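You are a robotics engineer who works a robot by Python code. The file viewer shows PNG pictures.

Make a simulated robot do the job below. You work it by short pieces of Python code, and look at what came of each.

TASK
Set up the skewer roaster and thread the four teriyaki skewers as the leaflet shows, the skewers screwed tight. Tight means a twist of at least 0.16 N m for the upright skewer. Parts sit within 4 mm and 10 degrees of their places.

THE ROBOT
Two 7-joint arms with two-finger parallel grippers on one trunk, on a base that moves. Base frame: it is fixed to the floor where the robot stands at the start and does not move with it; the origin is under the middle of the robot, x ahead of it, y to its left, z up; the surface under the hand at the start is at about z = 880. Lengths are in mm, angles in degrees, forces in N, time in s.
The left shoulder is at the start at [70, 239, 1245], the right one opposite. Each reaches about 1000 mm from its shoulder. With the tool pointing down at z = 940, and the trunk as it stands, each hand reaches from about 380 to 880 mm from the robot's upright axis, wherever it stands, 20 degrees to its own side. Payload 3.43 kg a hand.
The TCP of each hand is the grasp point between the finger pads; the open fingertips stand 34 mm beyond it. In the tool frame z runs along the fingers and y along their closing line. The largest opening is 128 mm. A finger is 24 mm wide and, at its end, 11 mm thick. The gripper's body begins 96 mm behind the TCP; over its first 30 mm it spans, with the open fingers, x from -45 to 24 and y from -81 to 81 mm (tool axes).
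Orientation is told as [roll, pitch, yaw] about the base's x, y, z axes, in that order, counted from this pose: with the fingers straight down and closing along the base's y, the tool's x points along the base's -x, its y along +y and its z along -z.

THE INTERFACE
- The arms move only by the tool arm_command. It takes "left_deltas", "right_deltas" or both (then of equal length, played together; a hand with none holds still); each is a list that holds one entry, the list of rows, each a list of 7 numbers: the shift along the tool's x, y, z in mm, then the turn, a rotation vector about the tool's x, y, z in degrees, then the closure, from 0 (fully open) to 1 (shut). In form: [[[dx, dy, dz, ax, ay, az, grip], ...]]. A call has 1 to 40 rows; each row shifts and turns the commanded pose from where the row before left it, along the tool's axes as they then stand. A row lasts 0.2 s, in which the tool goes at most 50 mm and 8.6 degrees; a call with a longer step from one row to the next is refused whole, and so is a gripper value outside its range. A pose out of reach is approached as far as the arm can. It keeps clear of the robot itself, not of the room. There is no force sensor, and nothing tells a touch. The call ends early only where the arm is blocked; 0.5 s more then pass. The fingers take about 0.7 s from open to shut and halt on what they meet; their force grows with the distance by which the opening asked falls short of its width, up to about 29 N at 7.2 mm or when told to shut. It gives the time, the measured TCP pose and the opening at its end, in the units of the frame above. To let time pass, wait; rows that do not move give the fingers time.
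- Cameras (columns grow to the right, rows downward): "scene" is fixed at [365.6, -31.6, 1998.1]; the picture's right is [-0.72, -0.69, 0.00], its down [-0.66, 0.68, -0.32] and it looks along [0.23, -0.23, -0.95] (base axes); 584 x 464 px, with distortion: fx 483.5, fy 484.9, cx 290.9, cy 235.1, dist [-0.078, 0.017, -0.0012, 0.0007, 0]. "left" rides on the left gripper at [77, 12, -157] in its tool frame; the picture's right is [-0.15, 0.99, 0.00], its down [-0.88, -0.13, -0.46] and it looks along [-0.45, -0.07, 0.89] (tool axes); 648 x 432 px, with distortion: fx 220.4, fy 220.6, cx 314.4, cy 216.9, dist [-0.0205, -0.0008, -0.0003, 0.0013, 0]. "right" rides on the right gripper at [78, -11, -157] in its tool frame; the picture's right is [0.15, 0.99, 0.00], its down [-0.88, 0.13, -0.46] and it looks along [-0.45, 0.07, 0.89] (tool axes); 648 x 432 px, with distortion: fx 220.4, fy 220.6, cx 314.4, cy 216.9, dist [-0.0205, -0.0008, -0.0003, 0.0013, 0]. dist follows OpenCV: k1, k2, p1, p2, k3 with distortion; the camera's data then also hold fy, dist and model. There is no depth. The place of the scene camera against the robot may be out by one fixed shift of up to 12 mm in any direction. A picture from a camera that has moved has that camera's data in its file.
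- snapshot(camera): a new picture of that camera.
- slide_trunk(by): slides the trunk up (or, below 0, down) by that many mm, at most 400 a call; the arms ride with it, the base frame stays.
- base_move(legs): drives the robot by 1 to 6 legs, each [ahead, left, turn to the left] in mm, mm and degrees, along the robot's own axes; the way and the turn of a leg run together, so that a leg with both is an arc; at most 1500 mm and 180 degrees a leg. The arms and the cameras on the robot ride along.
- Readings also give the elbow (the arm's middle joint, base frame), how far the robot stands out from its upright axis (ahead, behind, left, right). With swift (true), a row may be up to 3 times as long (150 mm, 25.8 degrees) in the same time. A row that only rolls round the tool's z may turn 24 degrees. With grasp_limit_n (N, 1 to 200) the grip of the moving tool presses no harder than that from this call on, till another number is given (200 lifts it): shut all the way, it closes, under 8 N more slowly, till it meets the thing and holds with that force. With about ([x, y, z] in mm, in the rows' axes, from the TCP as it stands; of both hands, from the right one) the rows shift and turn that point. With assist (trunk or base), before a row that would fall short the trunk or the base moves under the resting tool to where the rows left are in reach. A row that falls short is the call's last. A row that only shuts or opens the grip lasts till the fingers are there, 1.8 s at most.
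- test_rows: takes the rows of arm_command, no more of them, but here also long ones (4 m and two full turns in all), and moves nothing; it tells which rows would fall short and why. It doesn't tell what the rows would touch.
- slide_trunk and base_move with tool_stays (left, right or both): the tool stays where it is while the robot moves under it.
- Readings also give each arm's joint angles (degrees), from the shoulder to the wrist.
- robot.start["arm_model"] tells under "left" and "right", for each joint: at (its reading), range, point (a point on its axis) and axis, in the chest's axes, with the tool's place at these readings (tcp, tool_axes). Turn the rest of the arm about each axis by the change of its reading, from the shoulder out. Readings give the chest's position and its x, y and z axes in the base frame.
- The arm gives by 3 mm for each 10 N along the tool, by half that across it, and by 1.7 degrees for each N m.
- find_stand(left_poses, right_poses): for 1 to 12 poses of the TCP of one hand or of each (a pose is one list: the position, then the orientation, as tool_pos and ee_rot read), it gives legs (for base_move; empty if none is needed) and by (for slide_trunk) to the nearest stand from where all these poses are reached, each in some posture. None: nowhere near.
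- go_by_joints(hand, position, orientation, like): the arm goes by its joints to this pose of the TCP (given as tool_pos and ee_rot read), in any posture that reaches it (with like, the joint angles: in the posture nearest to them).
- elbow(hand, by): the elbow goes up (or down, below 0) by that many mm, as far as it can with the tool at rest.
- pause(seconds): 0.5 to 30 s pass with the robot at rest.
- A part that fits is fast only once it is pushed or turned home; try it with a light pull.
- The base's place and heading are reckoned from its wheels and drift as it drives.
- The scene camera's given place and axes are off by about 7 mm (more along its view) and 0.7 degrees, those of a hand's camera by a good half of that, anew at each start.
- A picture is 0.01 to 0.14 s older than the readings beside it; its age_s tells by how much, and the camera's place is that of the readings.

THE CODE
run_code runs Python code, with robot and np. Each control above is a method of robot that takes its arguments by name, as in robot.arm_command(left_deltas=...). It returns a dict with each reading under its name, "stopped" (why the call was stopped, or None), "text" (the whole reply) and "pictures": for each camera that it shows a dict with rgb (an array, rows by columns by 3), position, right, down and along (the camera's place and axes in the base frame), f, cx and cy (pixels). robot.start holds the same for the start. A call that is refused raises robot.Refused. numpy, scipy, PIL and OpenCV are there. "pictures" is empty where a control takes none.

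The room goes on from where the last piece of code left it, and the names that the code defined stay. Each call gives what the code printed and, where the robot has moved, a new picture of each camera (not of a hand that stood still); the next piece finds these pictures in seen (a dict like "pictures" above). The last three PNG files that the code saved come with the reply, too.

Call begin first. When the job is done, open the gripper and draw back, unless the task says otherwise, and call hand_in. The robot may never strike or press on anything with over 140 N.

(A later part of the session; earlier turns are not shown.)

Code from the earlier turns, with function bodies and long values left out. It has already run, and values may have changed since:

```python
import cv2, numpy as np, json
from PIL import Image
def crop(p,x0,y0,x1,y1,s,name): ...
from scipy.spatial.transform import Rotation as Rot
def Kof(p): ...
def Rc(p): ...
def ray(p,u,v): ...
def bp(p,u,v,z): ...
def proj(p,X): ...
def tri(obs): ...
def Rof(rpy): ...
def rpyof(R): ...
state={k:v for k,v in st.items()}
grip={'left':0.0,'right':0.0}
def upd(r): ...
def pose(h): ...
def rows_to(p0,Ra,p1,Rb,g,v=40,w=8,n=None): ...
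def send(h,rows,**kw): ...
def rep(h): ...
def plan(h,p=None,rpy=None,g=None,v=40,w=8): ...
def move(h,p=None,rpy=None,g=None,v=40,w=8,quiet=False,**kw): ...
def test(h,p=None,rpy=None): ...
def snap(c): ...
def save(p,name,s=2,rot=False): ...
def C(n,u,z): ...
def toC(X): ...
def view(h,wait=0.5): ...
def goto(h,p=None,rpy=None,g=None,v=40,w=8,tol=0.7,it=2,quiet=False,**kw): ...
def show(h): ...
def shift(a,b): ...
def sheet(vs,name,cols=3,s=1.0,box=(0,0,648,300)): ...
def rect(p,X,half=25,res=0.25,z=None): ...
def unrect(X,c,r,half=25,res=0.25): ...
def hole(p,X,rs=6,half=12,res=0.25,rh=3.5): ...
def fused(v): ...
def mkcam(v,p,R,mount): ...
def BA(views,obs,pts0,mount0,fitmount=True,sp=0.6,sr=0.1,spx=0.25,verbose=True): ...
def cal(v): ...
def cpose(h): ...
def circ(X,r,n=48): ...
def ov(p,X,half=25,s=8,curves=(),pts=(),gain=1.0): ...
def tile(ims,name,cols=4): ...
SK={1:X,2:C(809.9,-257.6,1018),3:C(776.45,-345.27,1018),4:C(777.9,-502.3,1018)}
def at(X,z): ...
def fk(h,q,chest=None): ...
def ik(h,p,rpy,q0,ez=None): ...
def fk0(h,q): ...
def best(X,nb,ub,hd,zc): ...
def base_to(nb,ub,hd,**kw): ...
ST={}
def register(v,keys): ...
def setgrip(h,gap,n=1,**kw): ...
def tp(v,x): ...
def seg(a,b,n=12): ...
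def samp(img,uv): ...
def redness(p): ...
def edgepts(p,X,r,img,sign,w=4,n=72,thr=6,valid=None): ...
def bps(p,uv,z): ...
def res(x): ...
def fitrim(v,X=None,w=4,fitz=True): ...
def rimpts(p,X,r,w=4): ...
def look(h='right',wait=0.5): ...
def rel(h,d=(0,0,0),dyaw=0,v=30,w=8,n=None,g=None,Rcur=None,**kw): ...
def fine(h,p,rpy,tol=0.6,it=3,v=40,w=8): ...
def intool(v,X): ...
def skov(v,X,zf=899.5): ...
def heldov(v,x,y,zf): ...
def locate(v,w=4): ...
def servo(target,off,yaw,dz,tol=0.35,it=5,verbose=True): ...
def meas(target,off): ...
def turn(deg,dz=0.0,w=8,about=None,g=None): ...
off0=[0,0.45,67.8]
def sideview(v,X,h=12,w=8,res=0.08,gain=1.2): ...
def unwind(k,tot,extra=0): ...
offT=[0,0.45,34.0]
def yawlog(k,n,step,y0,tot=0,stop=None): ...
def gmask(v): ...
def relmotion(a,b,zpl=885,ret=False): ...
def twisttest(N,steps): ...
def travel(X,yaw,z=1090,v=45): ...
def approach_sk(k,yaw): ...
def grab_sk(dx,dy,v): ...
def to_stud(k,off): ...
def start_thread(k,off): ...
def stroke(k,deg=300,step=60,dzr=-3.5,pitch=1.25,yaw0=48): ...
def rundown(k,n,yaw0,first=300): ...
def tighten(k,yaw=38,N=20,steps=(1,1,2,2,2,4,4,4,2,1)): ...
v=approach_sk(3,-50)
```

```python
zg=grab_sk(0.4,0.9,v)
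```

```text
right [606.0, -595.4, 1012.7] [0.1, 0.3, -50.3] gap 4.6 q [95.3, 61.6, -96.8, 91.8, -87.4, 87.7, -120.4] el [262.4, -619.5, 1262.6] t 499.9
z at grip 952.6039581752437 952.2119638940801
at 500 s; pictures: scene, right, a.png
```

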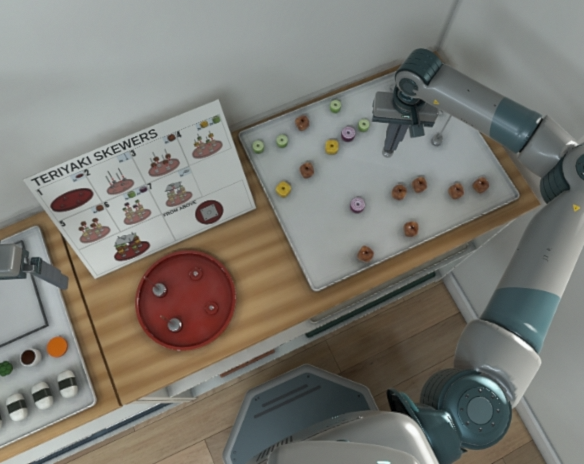

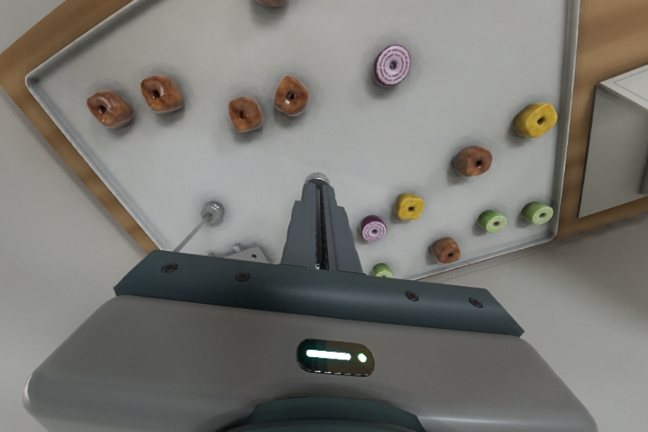

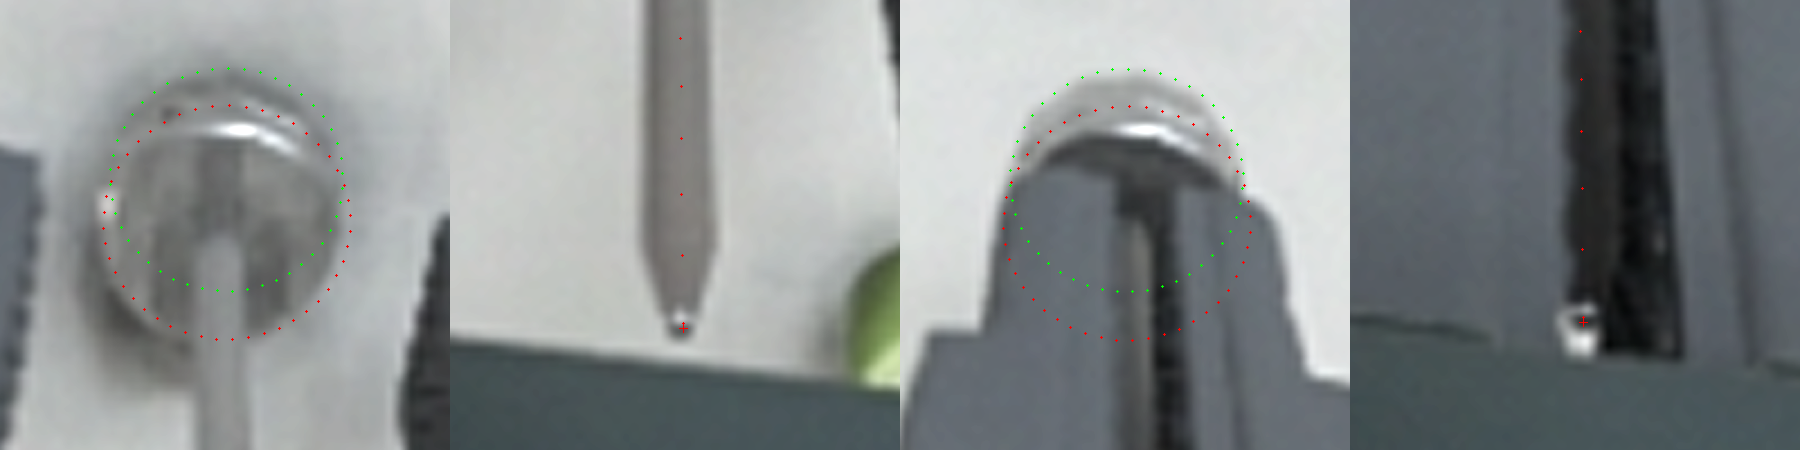

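```python
def to_stud(k,off,yaw):
    p,R=pose('right');rel('right',[0,0,1120-p[2]],v=40)
    travel(ST[k],yaw,1120)
    rel('right',[0,0,-90],v=35)
    v=look();s,n,e=locate(v)
    ims=[ov(v,ST[j]+s,22,9,[circ(ST[j]+s,4,16),circ(ST[j]+s+[0,0,-8],14)],[],1.5) for j in ST]
    tile(ims,'b.png')
    v,err=servo(ST[k],off,yaw,5)
    return v,err
off=[-0.9,0.45,67.8]
v,err=to_stud('BR',off,40)
if np.linalg.norm(err[:2])<0.7:
    ok=start_thread('BR',off);print(ok)
```

```text
right [724.2, -62.9, 1120.6] [-0.1, 0.0, 40.0] gap 0.0 q [101.7, 6.6, -86.9, 94.8, -78.3, 93.3, -151.8] el [563.0, -361.3, 1333.5] t 505.2
   elbow C [ 654.37 -138.97 1333.5 ]
 servo [  2.24  -3.63 -55.52] ang [-0.01 -0.02  0.07] shift [-1.7  -1.17  0.28] 54 0.26
 servo [-0.7   0.33  1.26] ang [-0.03 -0.03  0.08] shift [-0.45 -1.48  0.11] 50 0.22
 servo [0.07 0.04 0.45] ang [-0.01 -0.02  0.09] shift [-1.27 -1.87  0.7 ] 54 0.21
cmd 1.5 foot-stud [-0.48  0.64  1.52]
cmd -1.0 foot-stud [-0.24 -0.3  -0.31]
cmd -3.0 foot-stud [-0.11  0.13 -3.33]
cmd -4.5 foot-stud [ 0.08 -0.16 -4.16]
cmd -6.0 foot-stud [-0.16  0.22 -4.99]
50 [ 0.14 -0.76 -5.06] shift [-1.06 -1.13 -0.15] 0.0 -100.3
100 [-0.96 -1.18 -4.89] shift [ 0.07 -0.34 -0.85] 0.0 -50.5
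150 [ 0.01 -1.3  -4.73] shift [ 0.24 -0.68 -0.06] 0.0 -0.6
200 [-1.2  -0.13 -5.04] shift [ 1.18 -1.2  -0.42] 0.0 49.3
250 [-1.26  0.11 -5.05] shift [-0.19 -0.96 -0.16] 0.0 99.2
300 [-0.68 -0.18 -4.75] shift [ 0.37 -1.02 -0.77] 0.0 149.6
pull [ 0.01 -0.15 -2.76]
pull [ 0.29 -1.01 -0.88]
False
at 531 s; pictures: scene, right, b.png
```

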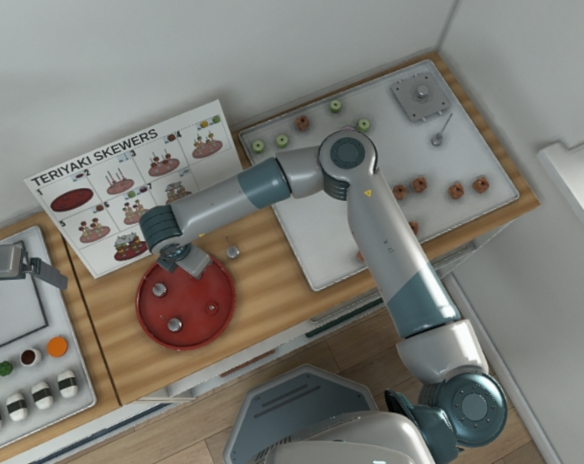

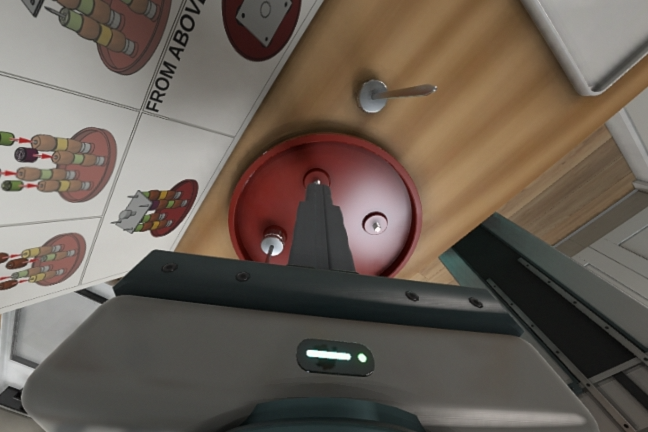

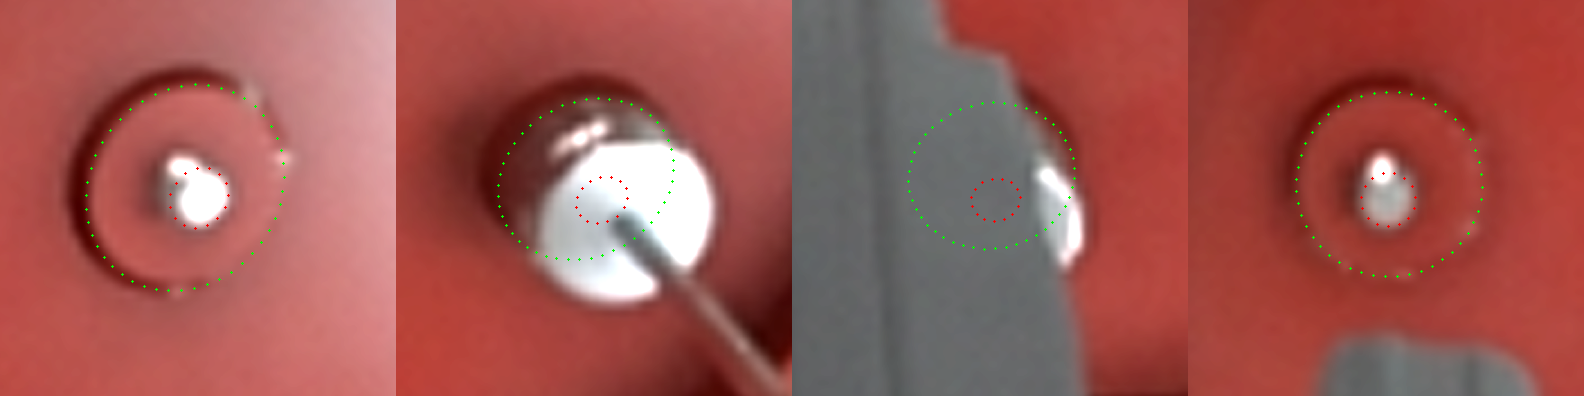

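```python
va=look()
rel('right',[0,0,120],v=30);setgrip('right',44)
X0=bp(va,436,88,1015);print(toC(X0),toC(bp(va,374,95,895)))
turn(-180,w=16)
travel(at(X0,0)+C(20,0,0),-40,1085)
vb=look()
Sx=snap('scene');crop(Sx,120,40,550,360,3,'a.png')
save(vb,'b.png',2)
```

```text
[ 713.27   94.45 1015.  ] [713.63  93.1  895.  ]
right [719.5, -167.7, 1084.8] [0.2, 0.0, -40.1] gap 44.4 q [92.0, 18.6, -79.8, 100.4, -86.4, 99.9, -78.5] el [530.9, -445.2, 1263.4] t 538.4
   elbow C [ 653.99 -228.8  1263.4 ]
at 539 s; pictures: scene, right, a.png, b.png
```

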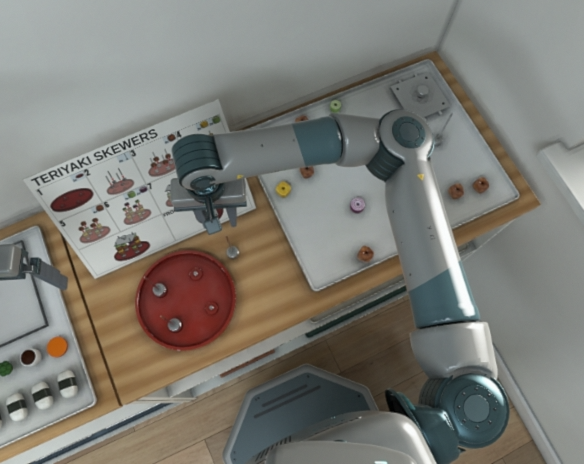

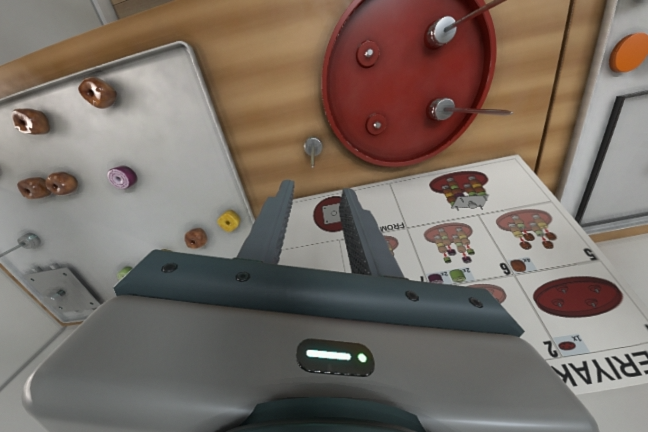

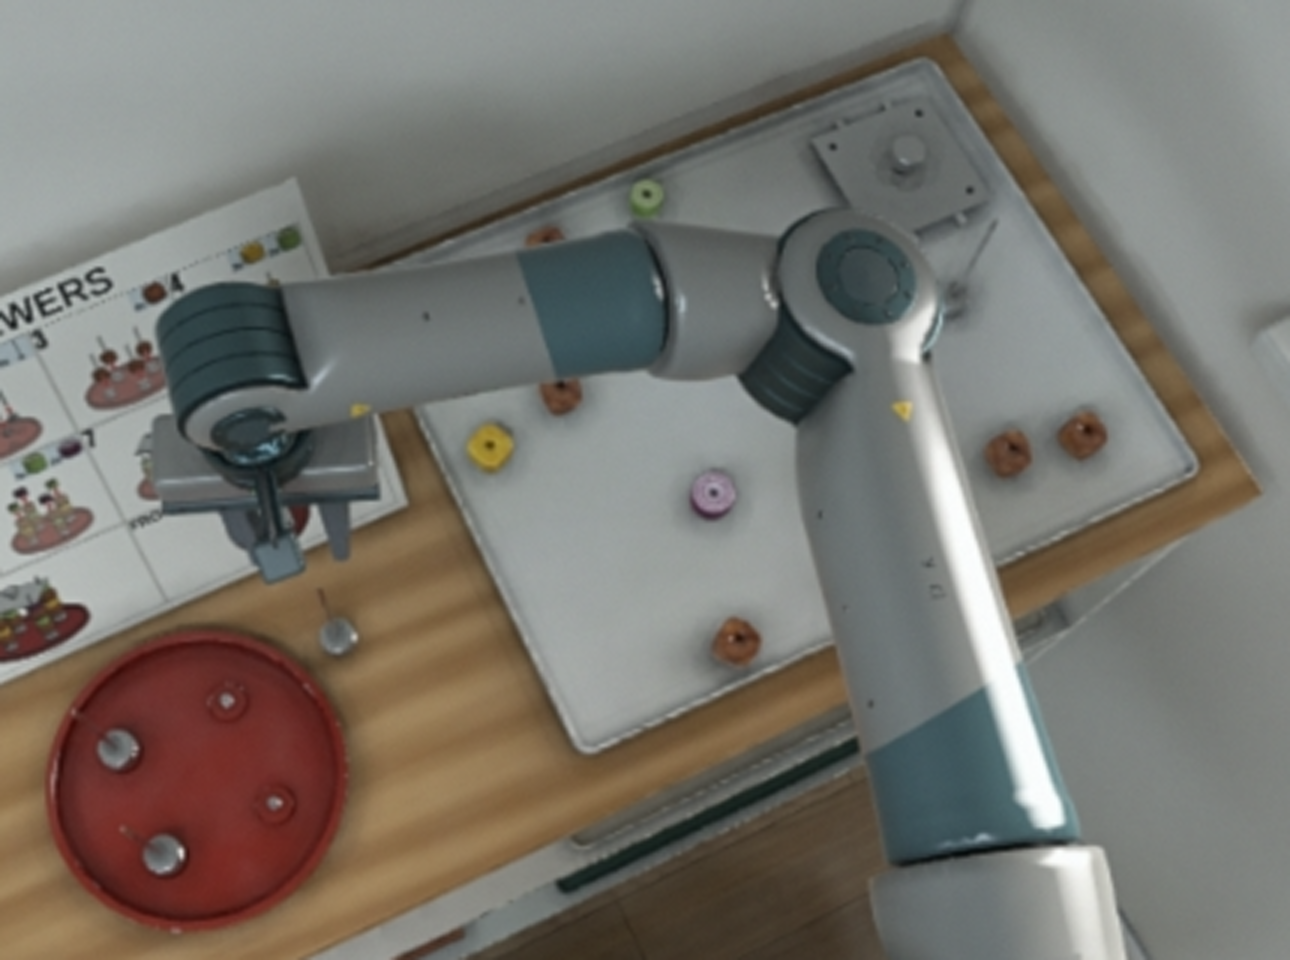

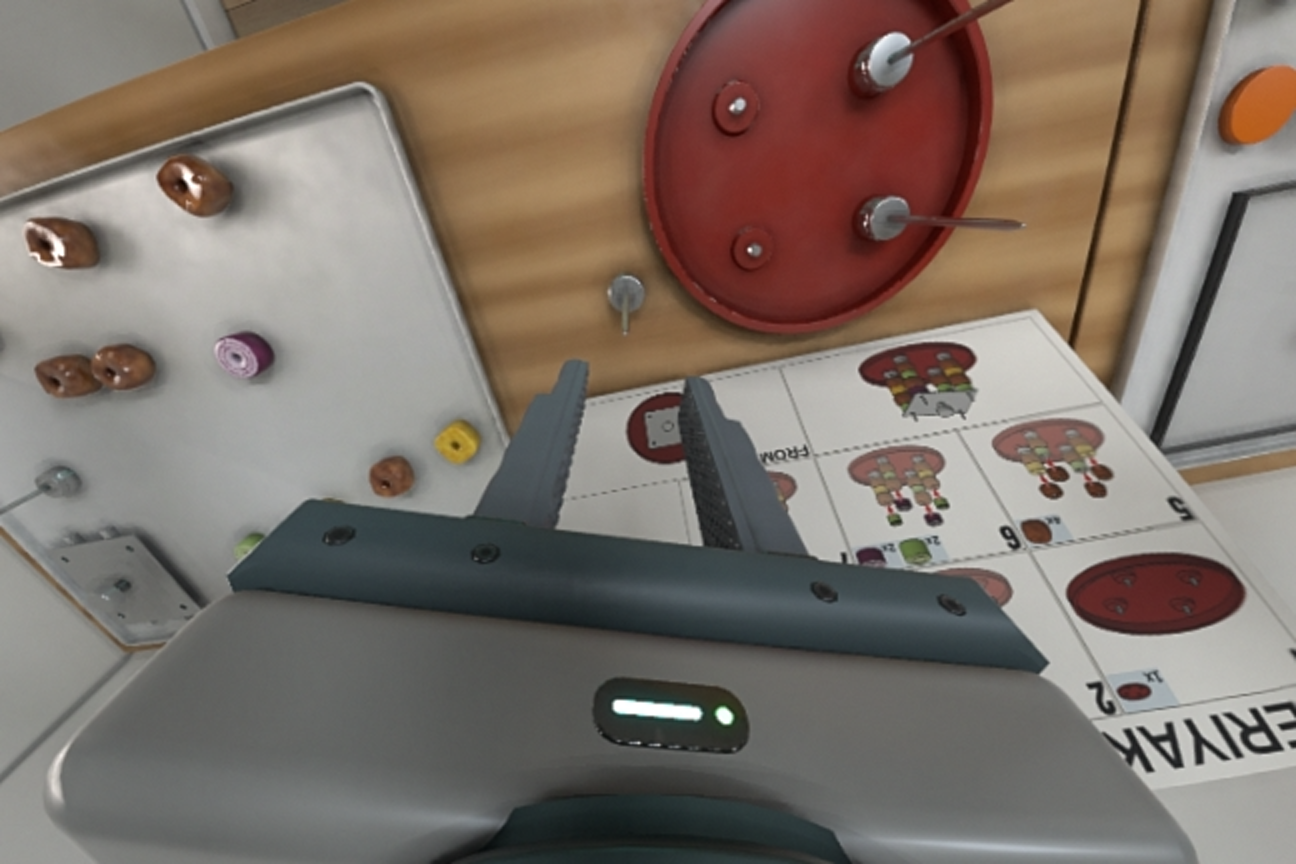

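```python
X,e=tri([(va,436.5,88),(vb,312.3,167)]);print(toC(X),e)
SK[3]=at(X,1015);setgrip('right',40)
v=fine('right',at(X,1075),[0,0,-45],tol=1.5,it=1)
rel('right',[0,0,-120])
v=fine('right',at(X,952),[0,0,-45],tol=1.0,it=1)
a=skov(v,X,895.5);a.append(cv2.resize(sideview(v,at(X,1015.5)),(300,450)))
Image.fromarray(np.hstack(a)).save('a.png');print(intool(v,at(X,895.5)))
```

```text
[ 713.57   95.5  1017.02] [np.float64(0.5145664527957527), np.float64(0.5145664527957039)]
fine err [-0.04  2.18 -1.83] 0.13 its 1
fine err [1.03 1.62 1.41] 0.1 its 1
[ 0.34  1.92 55.09]
at 544 s; pictures: scene, right, a.png
```

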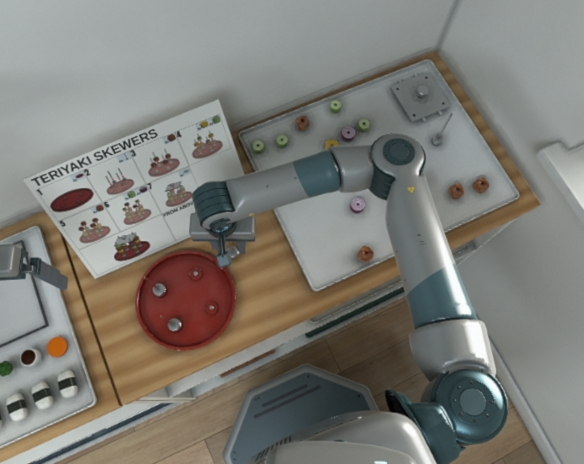

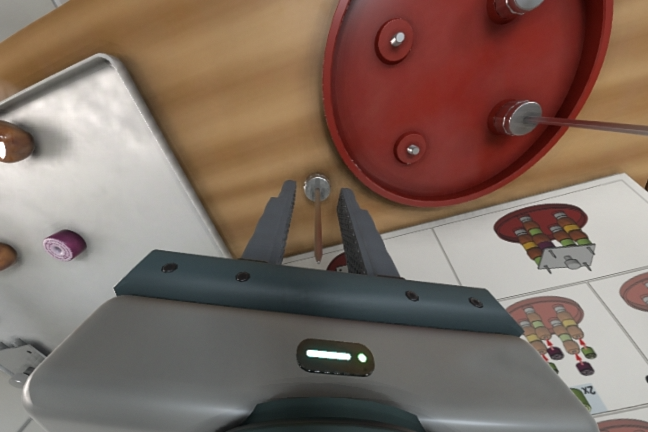

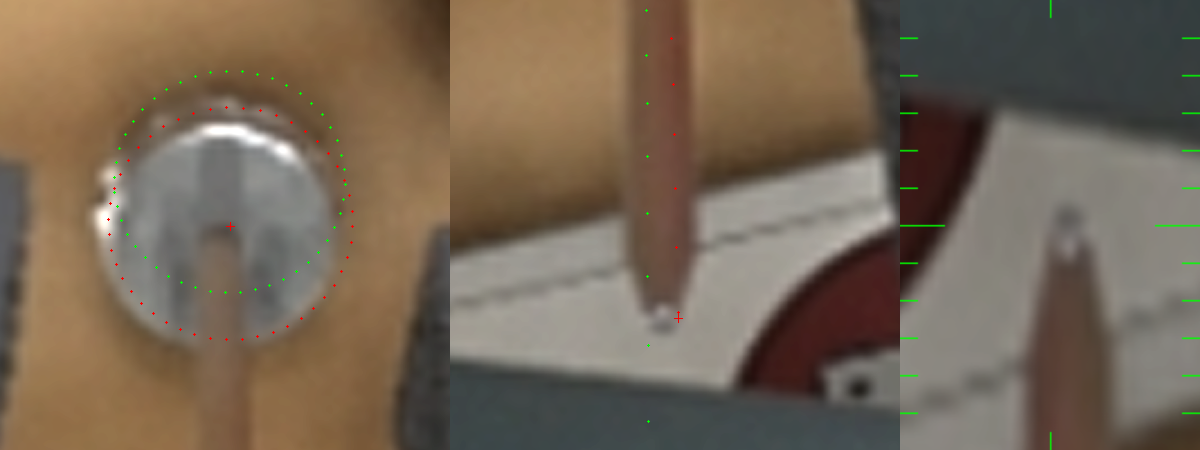

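```python
send('right',[[-0.2,0.15,11,0,0,0,grip['right']]]*2)
v=look();print(v['tp'][2])
rel('right',[0,0,923.2-v['tp'][2]]);va=look();print(va['tp'][2])
setgrip('right',0,grasp_limit_n=200);rep('right')
v0=look()
rel('right',[0,0,8],v=4);v=look();rep('right')
def footov(v,x,y,zf):
    cf=lambda z:tp(v,np.c_[circ([x,y,0],14)[:,:2],np.full(48,z)])
    return ov(v,tp(v,[x,y,zf]),25,9,[cf(zf),cf(zf+15),tp(v,seg([x,y,zf],[x,y,zf-50],10))],[tp(v,[x,y,zf])],1.4)
zf=va['tp'][2]-896
tile([footov(x,0,0.5,zf) for x in (va,v0,v)],'a.png');print(zf)
```

```text
929.4448121008862
921.8041604218555
right [699.7, -164.2, 922.1] [-0.2, 0.2, -45.0] gap 26.7 q [79.9, 19.8, -89.4, 104.1, -100.0, 89.6, -71.6] el [516.0, -451.1, 1169.3] t 547.3
right [700.2, -163.1, 930.6] [-0.2, 0.2, -45.0] gap 26.7 q [80.5, 19.9, -89.0, 104.4, -99.3, 90.1, -71.4] el [515.4, -449.7, 1174.6] t 549.2
25.8041604218555
at 549 s; pictures: scene, right, a.png
```

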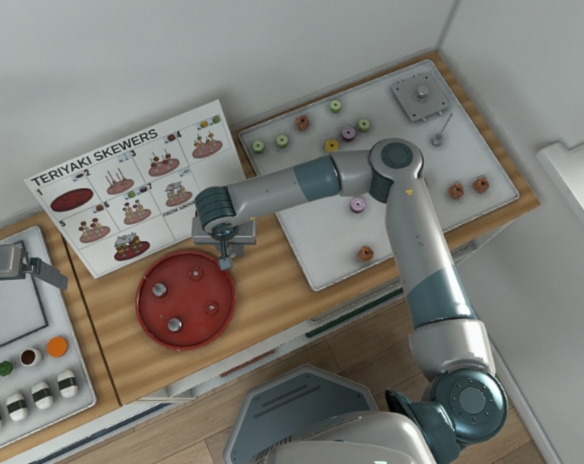

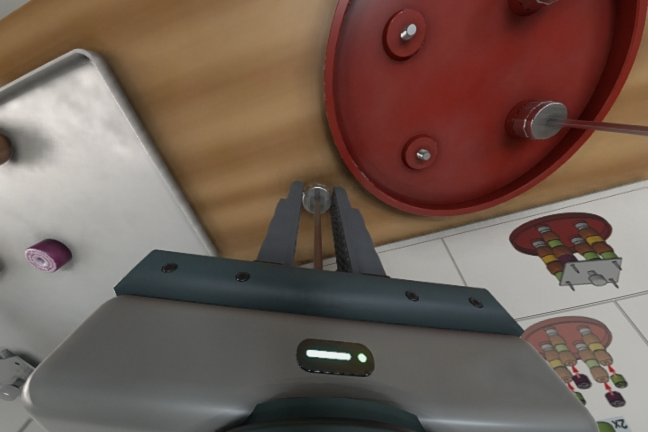

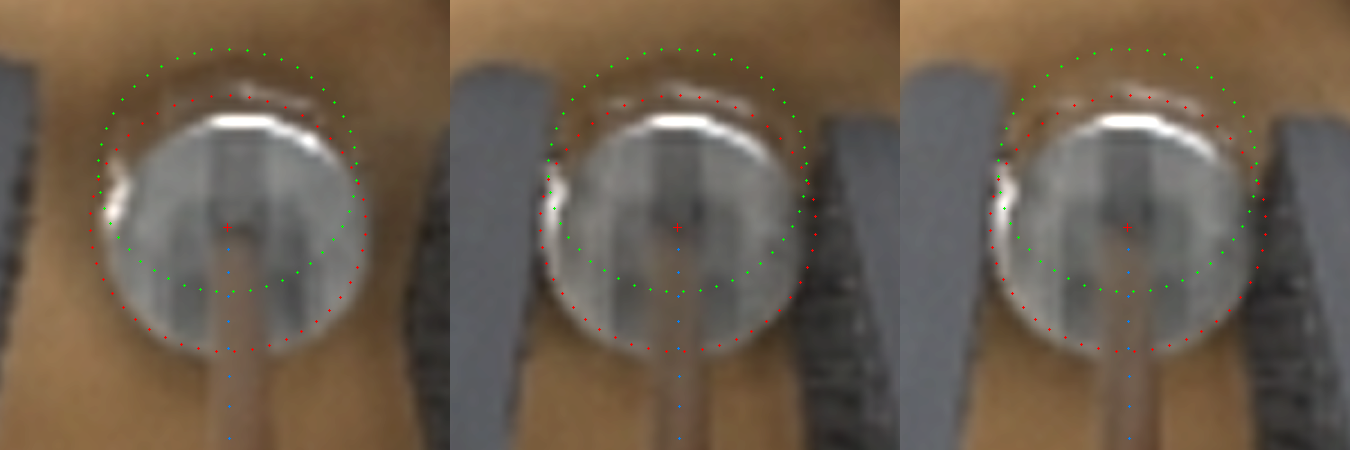

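```python
def held(lo,hi):
    g=state['right_finger_gap']
    if not lo<g<hi: raise RuntimeError('grip lost? gap %s'%g)
def start_thread(k,off,n=4,gap=(24,30)):
    v,d,s0=meas(ST[k],off);cmd=d[2]
    for dz in (3,2.5,2,1.5,1.5):
        rel('right',[0,0,-dz]);cmd-=dz;held(*gap)
        v,d,s=meas(ST[k],off);print('cmd',round(cmd,1),'foot-stud',toC(d))
    if d[2]>-2.3 or np.linalg.norm(d[:2])>1.6: print('NOT IN');return False
    tot=0
    for i in range(n):
        r=turn(50,0.2,w=10,about=[off[0],off[1],0]);tot+=50;held(*gap)
        v,d,s=meas(ST[k],off);print(tot,toC(d),'shift',toC(s),state['right_finger_gap'],state['right_joint angles'][6])
        if r['stopped'] or np.linalg.norm((s-s0)[:2])>3: print('ABORT');return False
    zb=d[2]
    for dz in (2.5,2.0):
        rel('right',[0,0,dz]);v,d,s=meas(ST[k],off);print('pull',toC(d))
    ok=d[2]-zb<0.8
    rel('right',[0,0,-2.5]);return ok
off=[-0.6,0.45,41.0]
rel('right',[0,0,27],v=10);held(24,30)
move('right',at(ST['BR'],957)+C(-1,-1,0),[0,0,-45],v=15);held(24,30)
v,err=servo(ST['BR'],off,-45,5);held(24,30)
tile([footov(v,0,0.5,zf)],'a.png')
if np.linalg.norm(err[:2])<0.7:
    ok=start_thread('BR',off);print(ok)
```

```text
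right [722.5, -66.1, 958.9] [0.1, -0.4, -44.9] gap 26.7 q [82.7, 7.4, -87.8, 97.8, -97.7, 92.1, -65.6] el [566.3, -371.4, 1187.8] t 552.4
 servo [  0.49   0.71 -10.02] ang [ 0.21  0.37 -0.05] shift [ 0.08 -1.07  0.43] 74 0.13
 servo [ 0.15  1.44 -0.3 ] ang [-0.18 -0.1  -0.02] shift [-0.01 -0.42 -0.28] 74 0.08
 servo [-0.07 -0.99  0.13] ang [-0.14 -0.07 -0.04] shift [-0.2  -0.71 -0.02] 76 0.11
 servo [ 0.37 -0.06 -0.08] ang [-0.15 -0.06 -0.02] shift [-0.13 -1.15 -0.37] 74 0.12
 servo [0.41 0.03 0.  ] ang [-0.15 -0.06 -0.02] shift [-0.18 -1.15 -0.35] 74 0.11
 servo [-0.92  0.58  0.22] ang [-0.19 -0.1  -0.02] shift [-0.9  -0.48 -0.47] 76 0.12
at 558 s; pictures: scene, right, a.png
```

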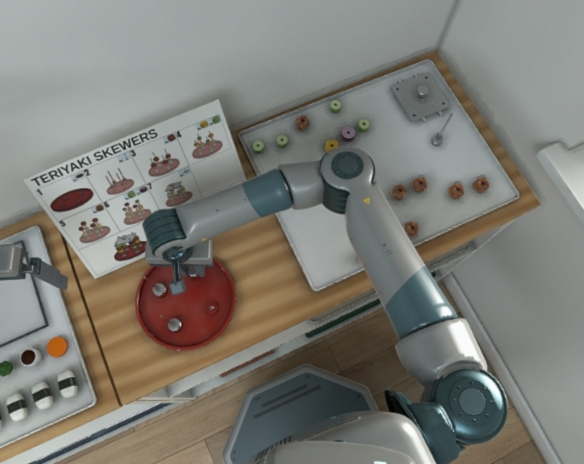

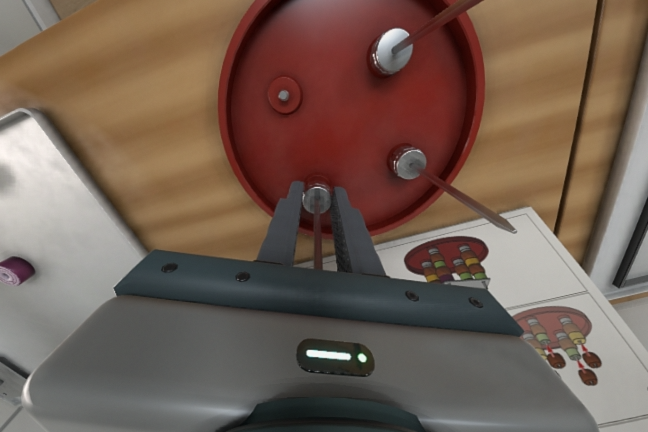

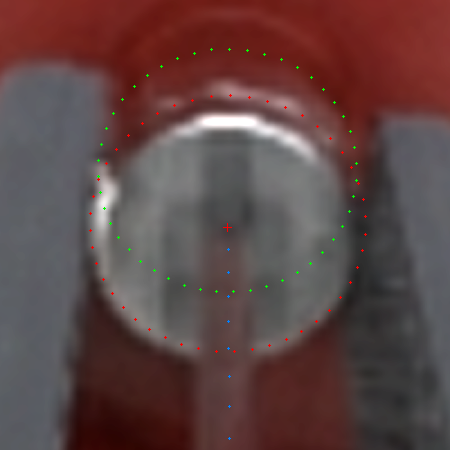

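```python
def servo(target,off,yaw,dz,tol=0.5,it=7,verbose=True):
    Rb=Rof([0,0,yaw])
    for i in range(it+1):
        v=look();s,n,e=locate(v)
        cur=tp(v,off);err=np.array(target)+s+[0,0,dz]-cur
        ea=np.degrees(Rot.from_matrix(Rb@v['tR'].T).as_rotvec())
        if verbose: print(' servo',toC(err),'ang',ea,'shift',toC(s),n,round(e,2))
        if (np.linalg.norm(err[:2])<tol and abs(err[2])<1.0 and np.linalg.norm(ea[:2])<0.6 and abs(ea[2])<2) or i==it: break
        Rt=Rb if np.linalg.norm(ea[:2])>0.4 or abs(ea[2])>1.5 else v['tR']
        p1=cur+err*(1 if np.linalg.norm(err)>2.5 else 0.65)-Rt@np.array(off,float)
        r=send('right',rows_to(v['tp'],v['tR'],p1,Rt,grip['right'],20,6))
        if r['stopped']: break
    return v,err
v,err=servo(ST['BR'],off,-45,5);held(24,30)
if np.linalg.norm(err[:2])<0.7:
    ok=start_thread('BR',off);print(ok)
```

```text
servo [-0.5   0.83 -0.28] ang [-0.2  -0.1  -0.02] shift [-0.12 -0.78 -1.12] 76 0.13
 servo [-0.31  0.31 -0.05] ang [-0.19 -0.1  -0.02] shift [-0.1  -0.83 -1.19] 74 0.12
cmd 2.1 foot-stud [ 0.85 -0.18  2.74]
cmd -0.4 foot-stud [ 0.26 -0.41 -0.77]
cmd -2.4 foot-stud [ 0.04 -0.02 -2.08]
cmd -3.9 foot-stud [ 0.37  0.15 -3.08]
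cmd -5.4 foot-stud [ 0.42  0.2  -3.15]
50 [ 0.45 -0.06 -3.65] shift [ 1.11 -1.31  0.06] 26.6 -17.1
100 [ 0.48 -0.09 -3.82] shift [ 0.18 -1.25 -0.69] 26.6 31.9
150 [ 0.36 -0.15 -4.3 ] shift [ 0.47 -1.4  -0.5 ] 26.3 81.7
200 [ 0.33 -0.39 -4.27] shift [-0.5  -1.08 -0.1 ] 26.3 131.4
pull [ 0.23 -0.34 -4.37]
pull [ 0.36 -0.38 -4.38]
True
at 576 s; pictures: scene, right
```

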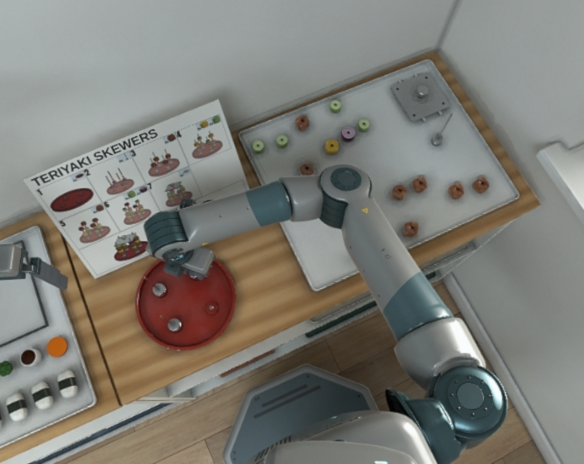

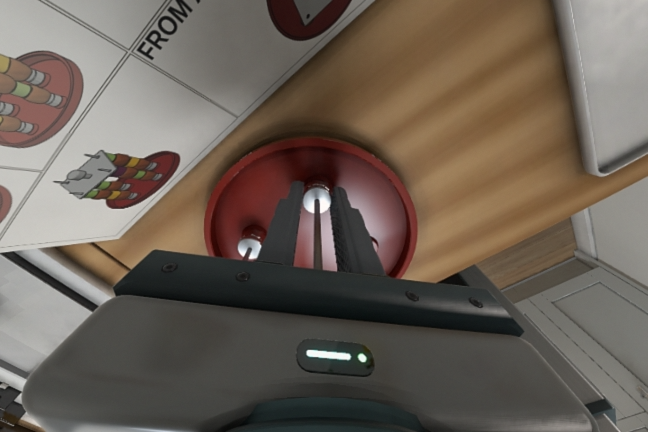

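```python
setgrip('right',40);rel('right',[0,0,27],v=14)
TV=rundown('BR',4,40,first=285)
```

```text
[(0, -3.7, 4.9), (60, -3.7, 4.9), (120, -4.2, 4.9), (180, -4.1, 4.9), (240, -4.3, 4.9), (300, -4.5, 4.9)] shift [-0.41 -1.97 -0.61] j7 147.8
[(0, -3.1, 4.3), (60, -3.3, 4.3), (120, -3.6, 4.3), (180, -3.9, 4.3), (240, -3.8, 4.3), (300, -4.2, 4.3)] shift [-0.27 -1.93 -0.79] j7 147.6
[(0, -3.5, 4.4), (60, -3.4, 4.4), (120, -3.8, 4.4), (180, -4.0, 4.4), (240, -4.1, 4.4), (300, -4.3, 4.4)] shift [-0.3  -1.45  0.15] j7 148.0
[(0, -3.8, 4.4), (60, -3.7, 4.4), (120, -3.9, 4.4), (180, -4.1, 4.4), (240, -4.2, 4.4), (300, -4.6, 4.4)] shift [-0.12 -2.22  0.6 ] j7 148.0
at 668 s; pictures: scene, right, a.png
```

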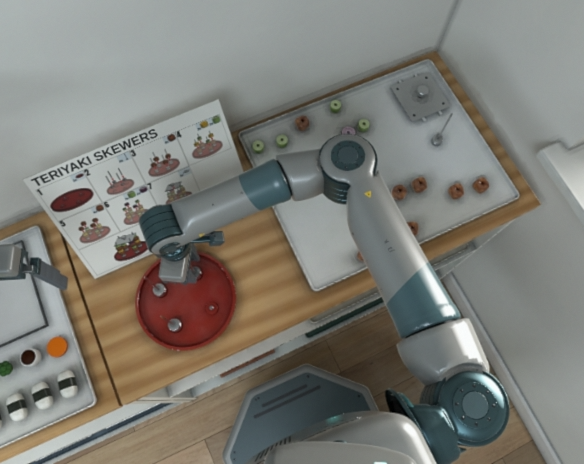

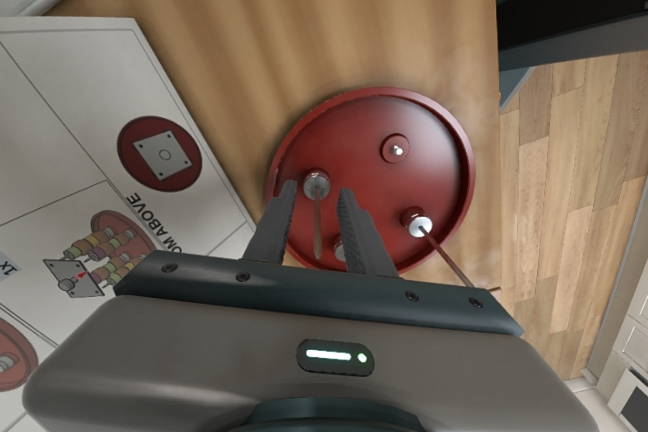

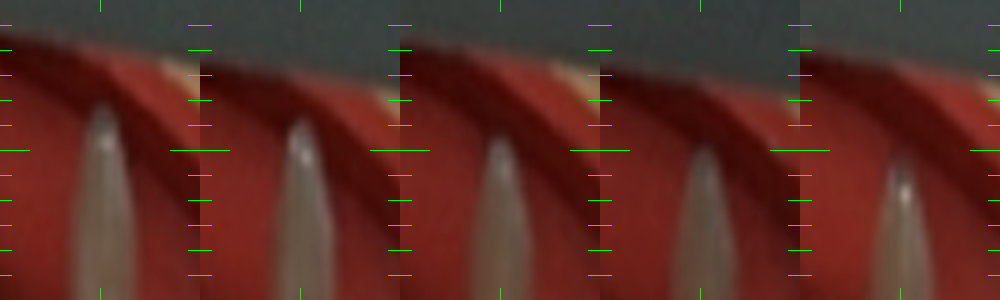

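```python
tot=stroke('BR',120,30,yaw0=40);v=unwind('BR',tot)
tile([sideview(x,ST['BR']+x['s']+[0,0,128]) for x in (TV[-1],v)],'a.png',6)
tighten('BR',36)
```

```text
[(0, -4.3, 4.1), (30, -4.0, 4.4), (60, -4.1, 4.2), (90, -4.1, 4.2), (120, -4.0, 4.8)] shift [-0.15 -1.45  0.25] j7 -30.9
tips [0.93 0.61 0.2 ]
[(1, 0.36, 26.8), (1, 0.4, 26.8), (2, 0.38, 26.8), (2, 0.53, 26.8), (2, 0.57, 26.8), (4, 0.57, 26.7), (4, 0.51, 26.7), (4, 0.76, 26.8), (2, 0.94, 27.3), (1, 0.82, 27.4)]
spring-back -0.65 end 0.17 dish [-0.59 -1.66 -0.47]
at 700 s; pictures: scene, right, a.png
```

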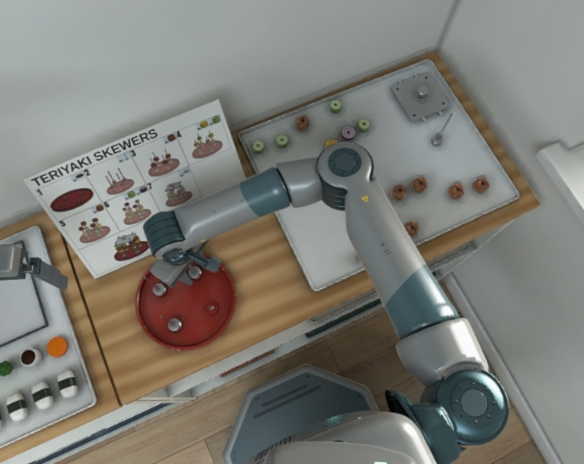

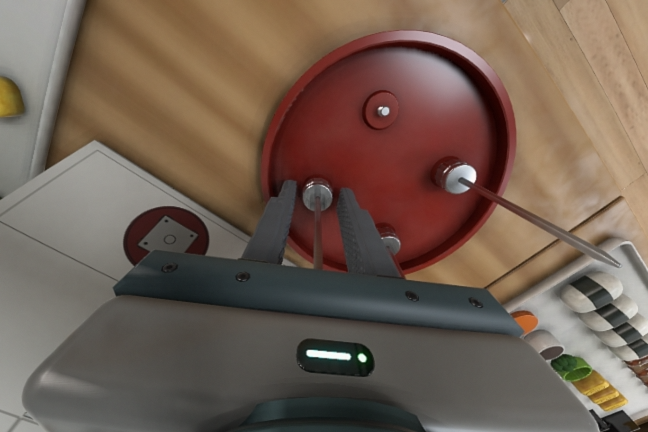

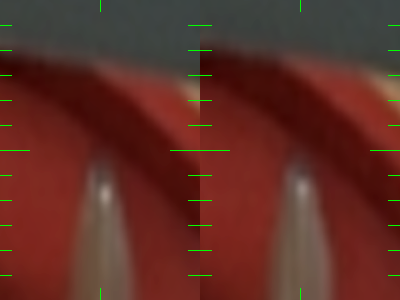

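```python
rel('right',[0,0,160],v=30,grasp_limit_n=200)
def wallgap():
    u=toC(state['robot x, y, heading'][:2]+[0])[1]-state['stands out'][3];print('   rightmost u',round(u));return u
travel(C(790,-330,0),-60);wallgap()
travel(C(785,-420,0),-60);u=wallgap()
if u>-590:
    travel(SK[4],-60);wallgap()
```

```text
right [626.3, -589.1, 1086.4] [0.0, 0.1, -59.8] gap 40.1 q [94.3, 58.2, -84.1, 88.3, -88.0, 99.4, -110.5] el [289.1, -612.3, 1268.7] t 705.6
   elbow C [ 486.87 -470.58 1268.7 ]
   rightmost u -545
right [585.0, -671.0, 1091.0] [0.3, 0.2, -59.7] gap 40.1 q [95.6, 63.3, -85.0, 80.8, -88.8, 100.0, -123.2] el [250.5, -619.9, 1271.1] t 706.7
   elbow C [ 453.45 -491.34 1271.1 ]
   rightmost u -563
right [550.5, -744.0, 1089.5] [0.0, -0.1, -60.1] gap 40.1 q [95.3, 65.6, -84.6, 71.2, -91.4, 100.1, -135.1] el [234.0, -622.0, 1269.8] t 707.8
   elbow C [ 438.76 -499.13 1269.8 ]
   rightmost u -577
at 708 s; pictures: scene, right
```

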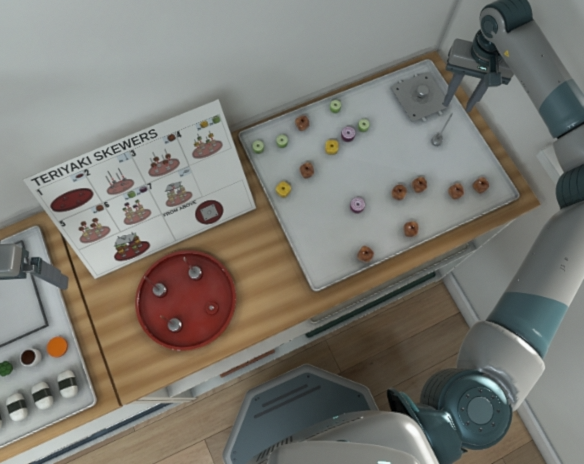

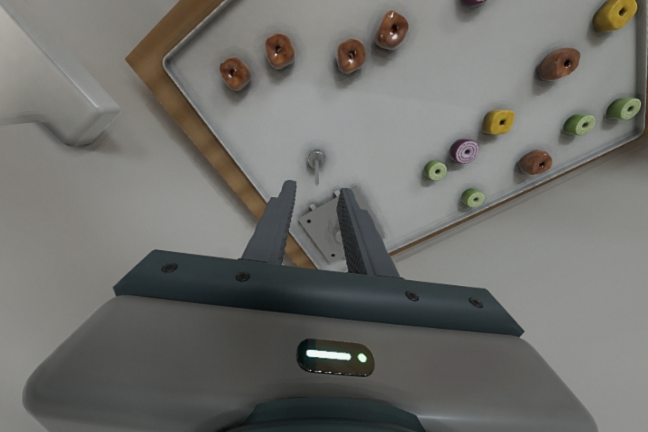

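```python
v=approach_sk(4,-60);wallgap()
```

```text
right [550.8, -743.5, 1090.6] [0.0, -0.1, -60.2] gap 40.1 q [95.4, 65.5, -84.6, 71.1, -91.5, 100.2, -135.0] el [235.2, -622.7, 1268.8] t 708.4
   elbow C [ 440.13 -499.36 1268.8 ]
fine err [-0.79  0.29  1.63] 0.17 its 1
fine err [-0.34 -0.08 -0.07] 0.47 its 1
[  0.57  -0.17 -61.93]
   rightmost u -576
at 713 s; pictures: scene, right, a.png
```

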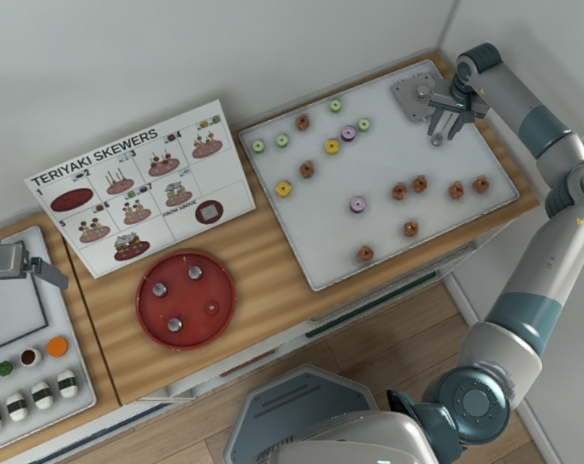

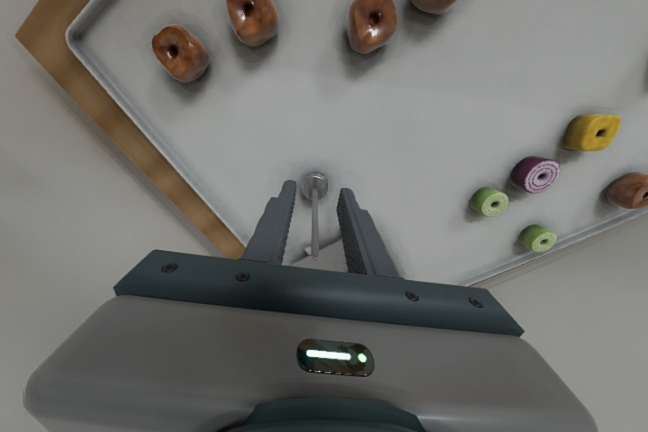

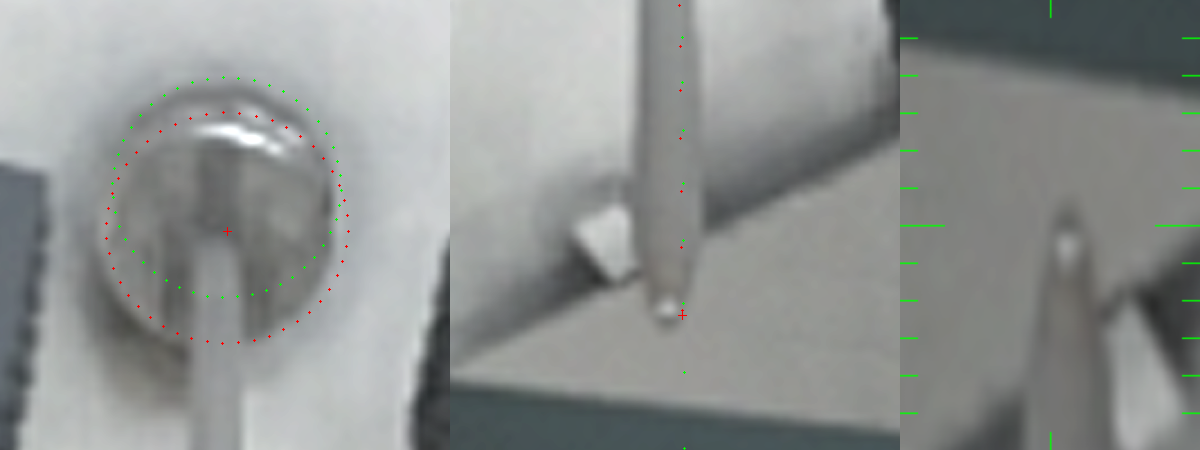

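```python
send('right',[[-0.05,-0.9,12,0,0,0,grip['right']]]*2)
v=look();print(v['tp'][2])
rel('right',[0,0,926.8-v['tp'][2]]);va=look();print(va['tp'][2])
setgrip('right',0,grasp_limit_n=200);rep('right')
v0=look()
rel('right',[0,0,8],v=4);v=look();rep('right')
zf=va['tp'][2]-900
tile([footov(x,0,0.5,zf) for x in (va,v0,v)],'a.png');print(zf)
```

```text
933.5092210613993
925.8605497434729
right [549.5, -746.0, 927.0] [0.2, 0.6, -60.1] gap 27.0 q [81.6, 65.5, -89.7, 70.2, -90.4, 81.9, -135.9] el [232.6, -622.9, 1214.8] t 716.8
right [551.1, -745.5, 933.9] [0.1, 0.6, -60.1] gap 27.0 q [82.2, 65.6, -89.5, 70.5, -90.5, 82.8, -135.7] el [232.9, -621.4, 1215.9] t 718.7
25.860549743472916
at 719 s; pictures: scene, right, a.png
```

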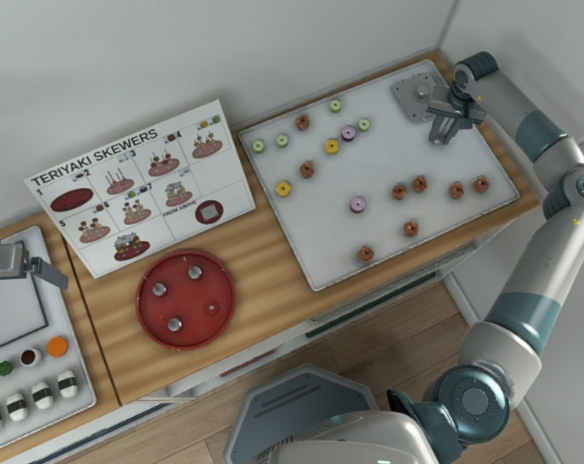

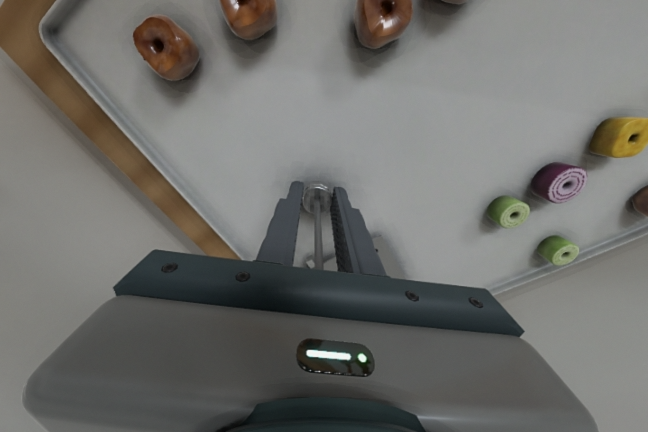

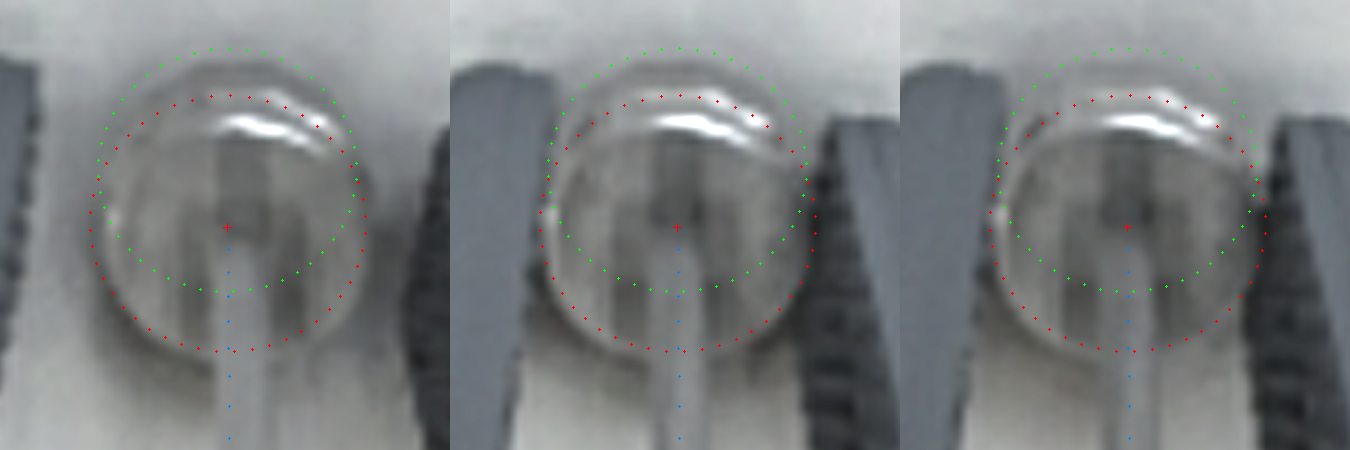

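```python
off=[-0.8,0.45,41.0]
rel('right',[0,0,34],v=12);held(24,30)
for W in (C(760,-300,968),C(740,-100,968),C(615,80,965),at(ST['FR'],958)+C(-1,-1,0)):
    move('right',W,[0,0,-45],v=22);held(24,30)
v,err=servo(ST['FR'],off,-45,5);held(24,30)
tile([footov(v,0,0.5,zf)],'a.png')
if np.linalg.norm(err[:2])<0.7:
    ok=start_thread('FR',off);print(ok)
```

```text
right [603.9, -550.1, 967.6] [0.2, -0.4, -44.8] gap 27.0 q [83.5, 61.1, -87.2, 99.3, -94.0, 87.1, -117.7] el [268.9, -614.3, 1223.3] t 723.1
right [658.1, -354.5, 965.3] [-0.2, 0.1, -44.9] gap 27.0 q [83.9, 43.1, -88.8, 108.7, -95.3, 88.8, -90.2] el [390.8, -567.6, 1214.5] t 726.3
right [604.4, -143.8, 966.0] [-0.3, 0.1, -44.9] gap 26.8 q [82.2, 22.6, -89.5, 122.8, -97.4, 92.0, -55.7] el [506.8, -466.8, 1198.2] t 729.0
right [638.5, -38.7, 958.6] [0.1, 0.1, -45.4] gap 26.8 q [82.0, 7.4, -89.4, 112.2, -97.7, 92.5, -50.7] el [563.5, -370.9, 1185.7] t 730.8
 servo [ -0.61  -1.48 -10.77] ang [-0.12 -0.02  0.37] shift [-1.12 -1.03  0.02] 80 0.11
 servo [0.04 0.61 0.37] ang [-0.17 -0.01  0.33] shift [-0.68 -1.09 -0.06] 76 0.13
 servo [0.03 0.75 0.44] ang [-0.2   0.02  0.33] shift [-0.61 -0.95  0.02] 76 0.09
 servo [-0.08 -0.64  0.7 ] ang [-0.15  0.08  0.38] shift [-0.85 -1.2  -0.77] 77 0.15
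 servo [-0.28  0.15 -0.21] ang [-0.15  0.04  0.36] shift [-1.06 -1.14 -0.2 ] 76 0.09
cmd 2.1 foot-stud [0.1  0.31 2.9 ]
cmd -0.4 foot-stud [-0.72 -0.16  0.31]
cmd -2.4 foot-stud [-0.54 -0.22 -1.93]
cmd -3.9 foot-stud [-0.09  0.05 -3.24]
cmd -5.4 foot-stud [-0.07  0.09 -3.44]
50 [-0.13 -0.2  -3.28] shift [-1.11 -1.54 -1.16] 26.8 -1.8
100 [-0.24 -0.41 -3.7 ] shift [-0.62 -0.98  0.39] 27.0 47.4
150 [-0.48 -0.51 -3.83] shift [-0.06 -1.72 -0.11] 27.0 97.3
200 [-0.53 -0.21 -4.07] shift [-2.07 -1.71 -1.1 ] 26.9 147.1
pull [-0.57 -0.26 -3.87]
pull [-0.53 -0.13 -3.77]
True
at 752 s; pictures: scene, right, a.png
```

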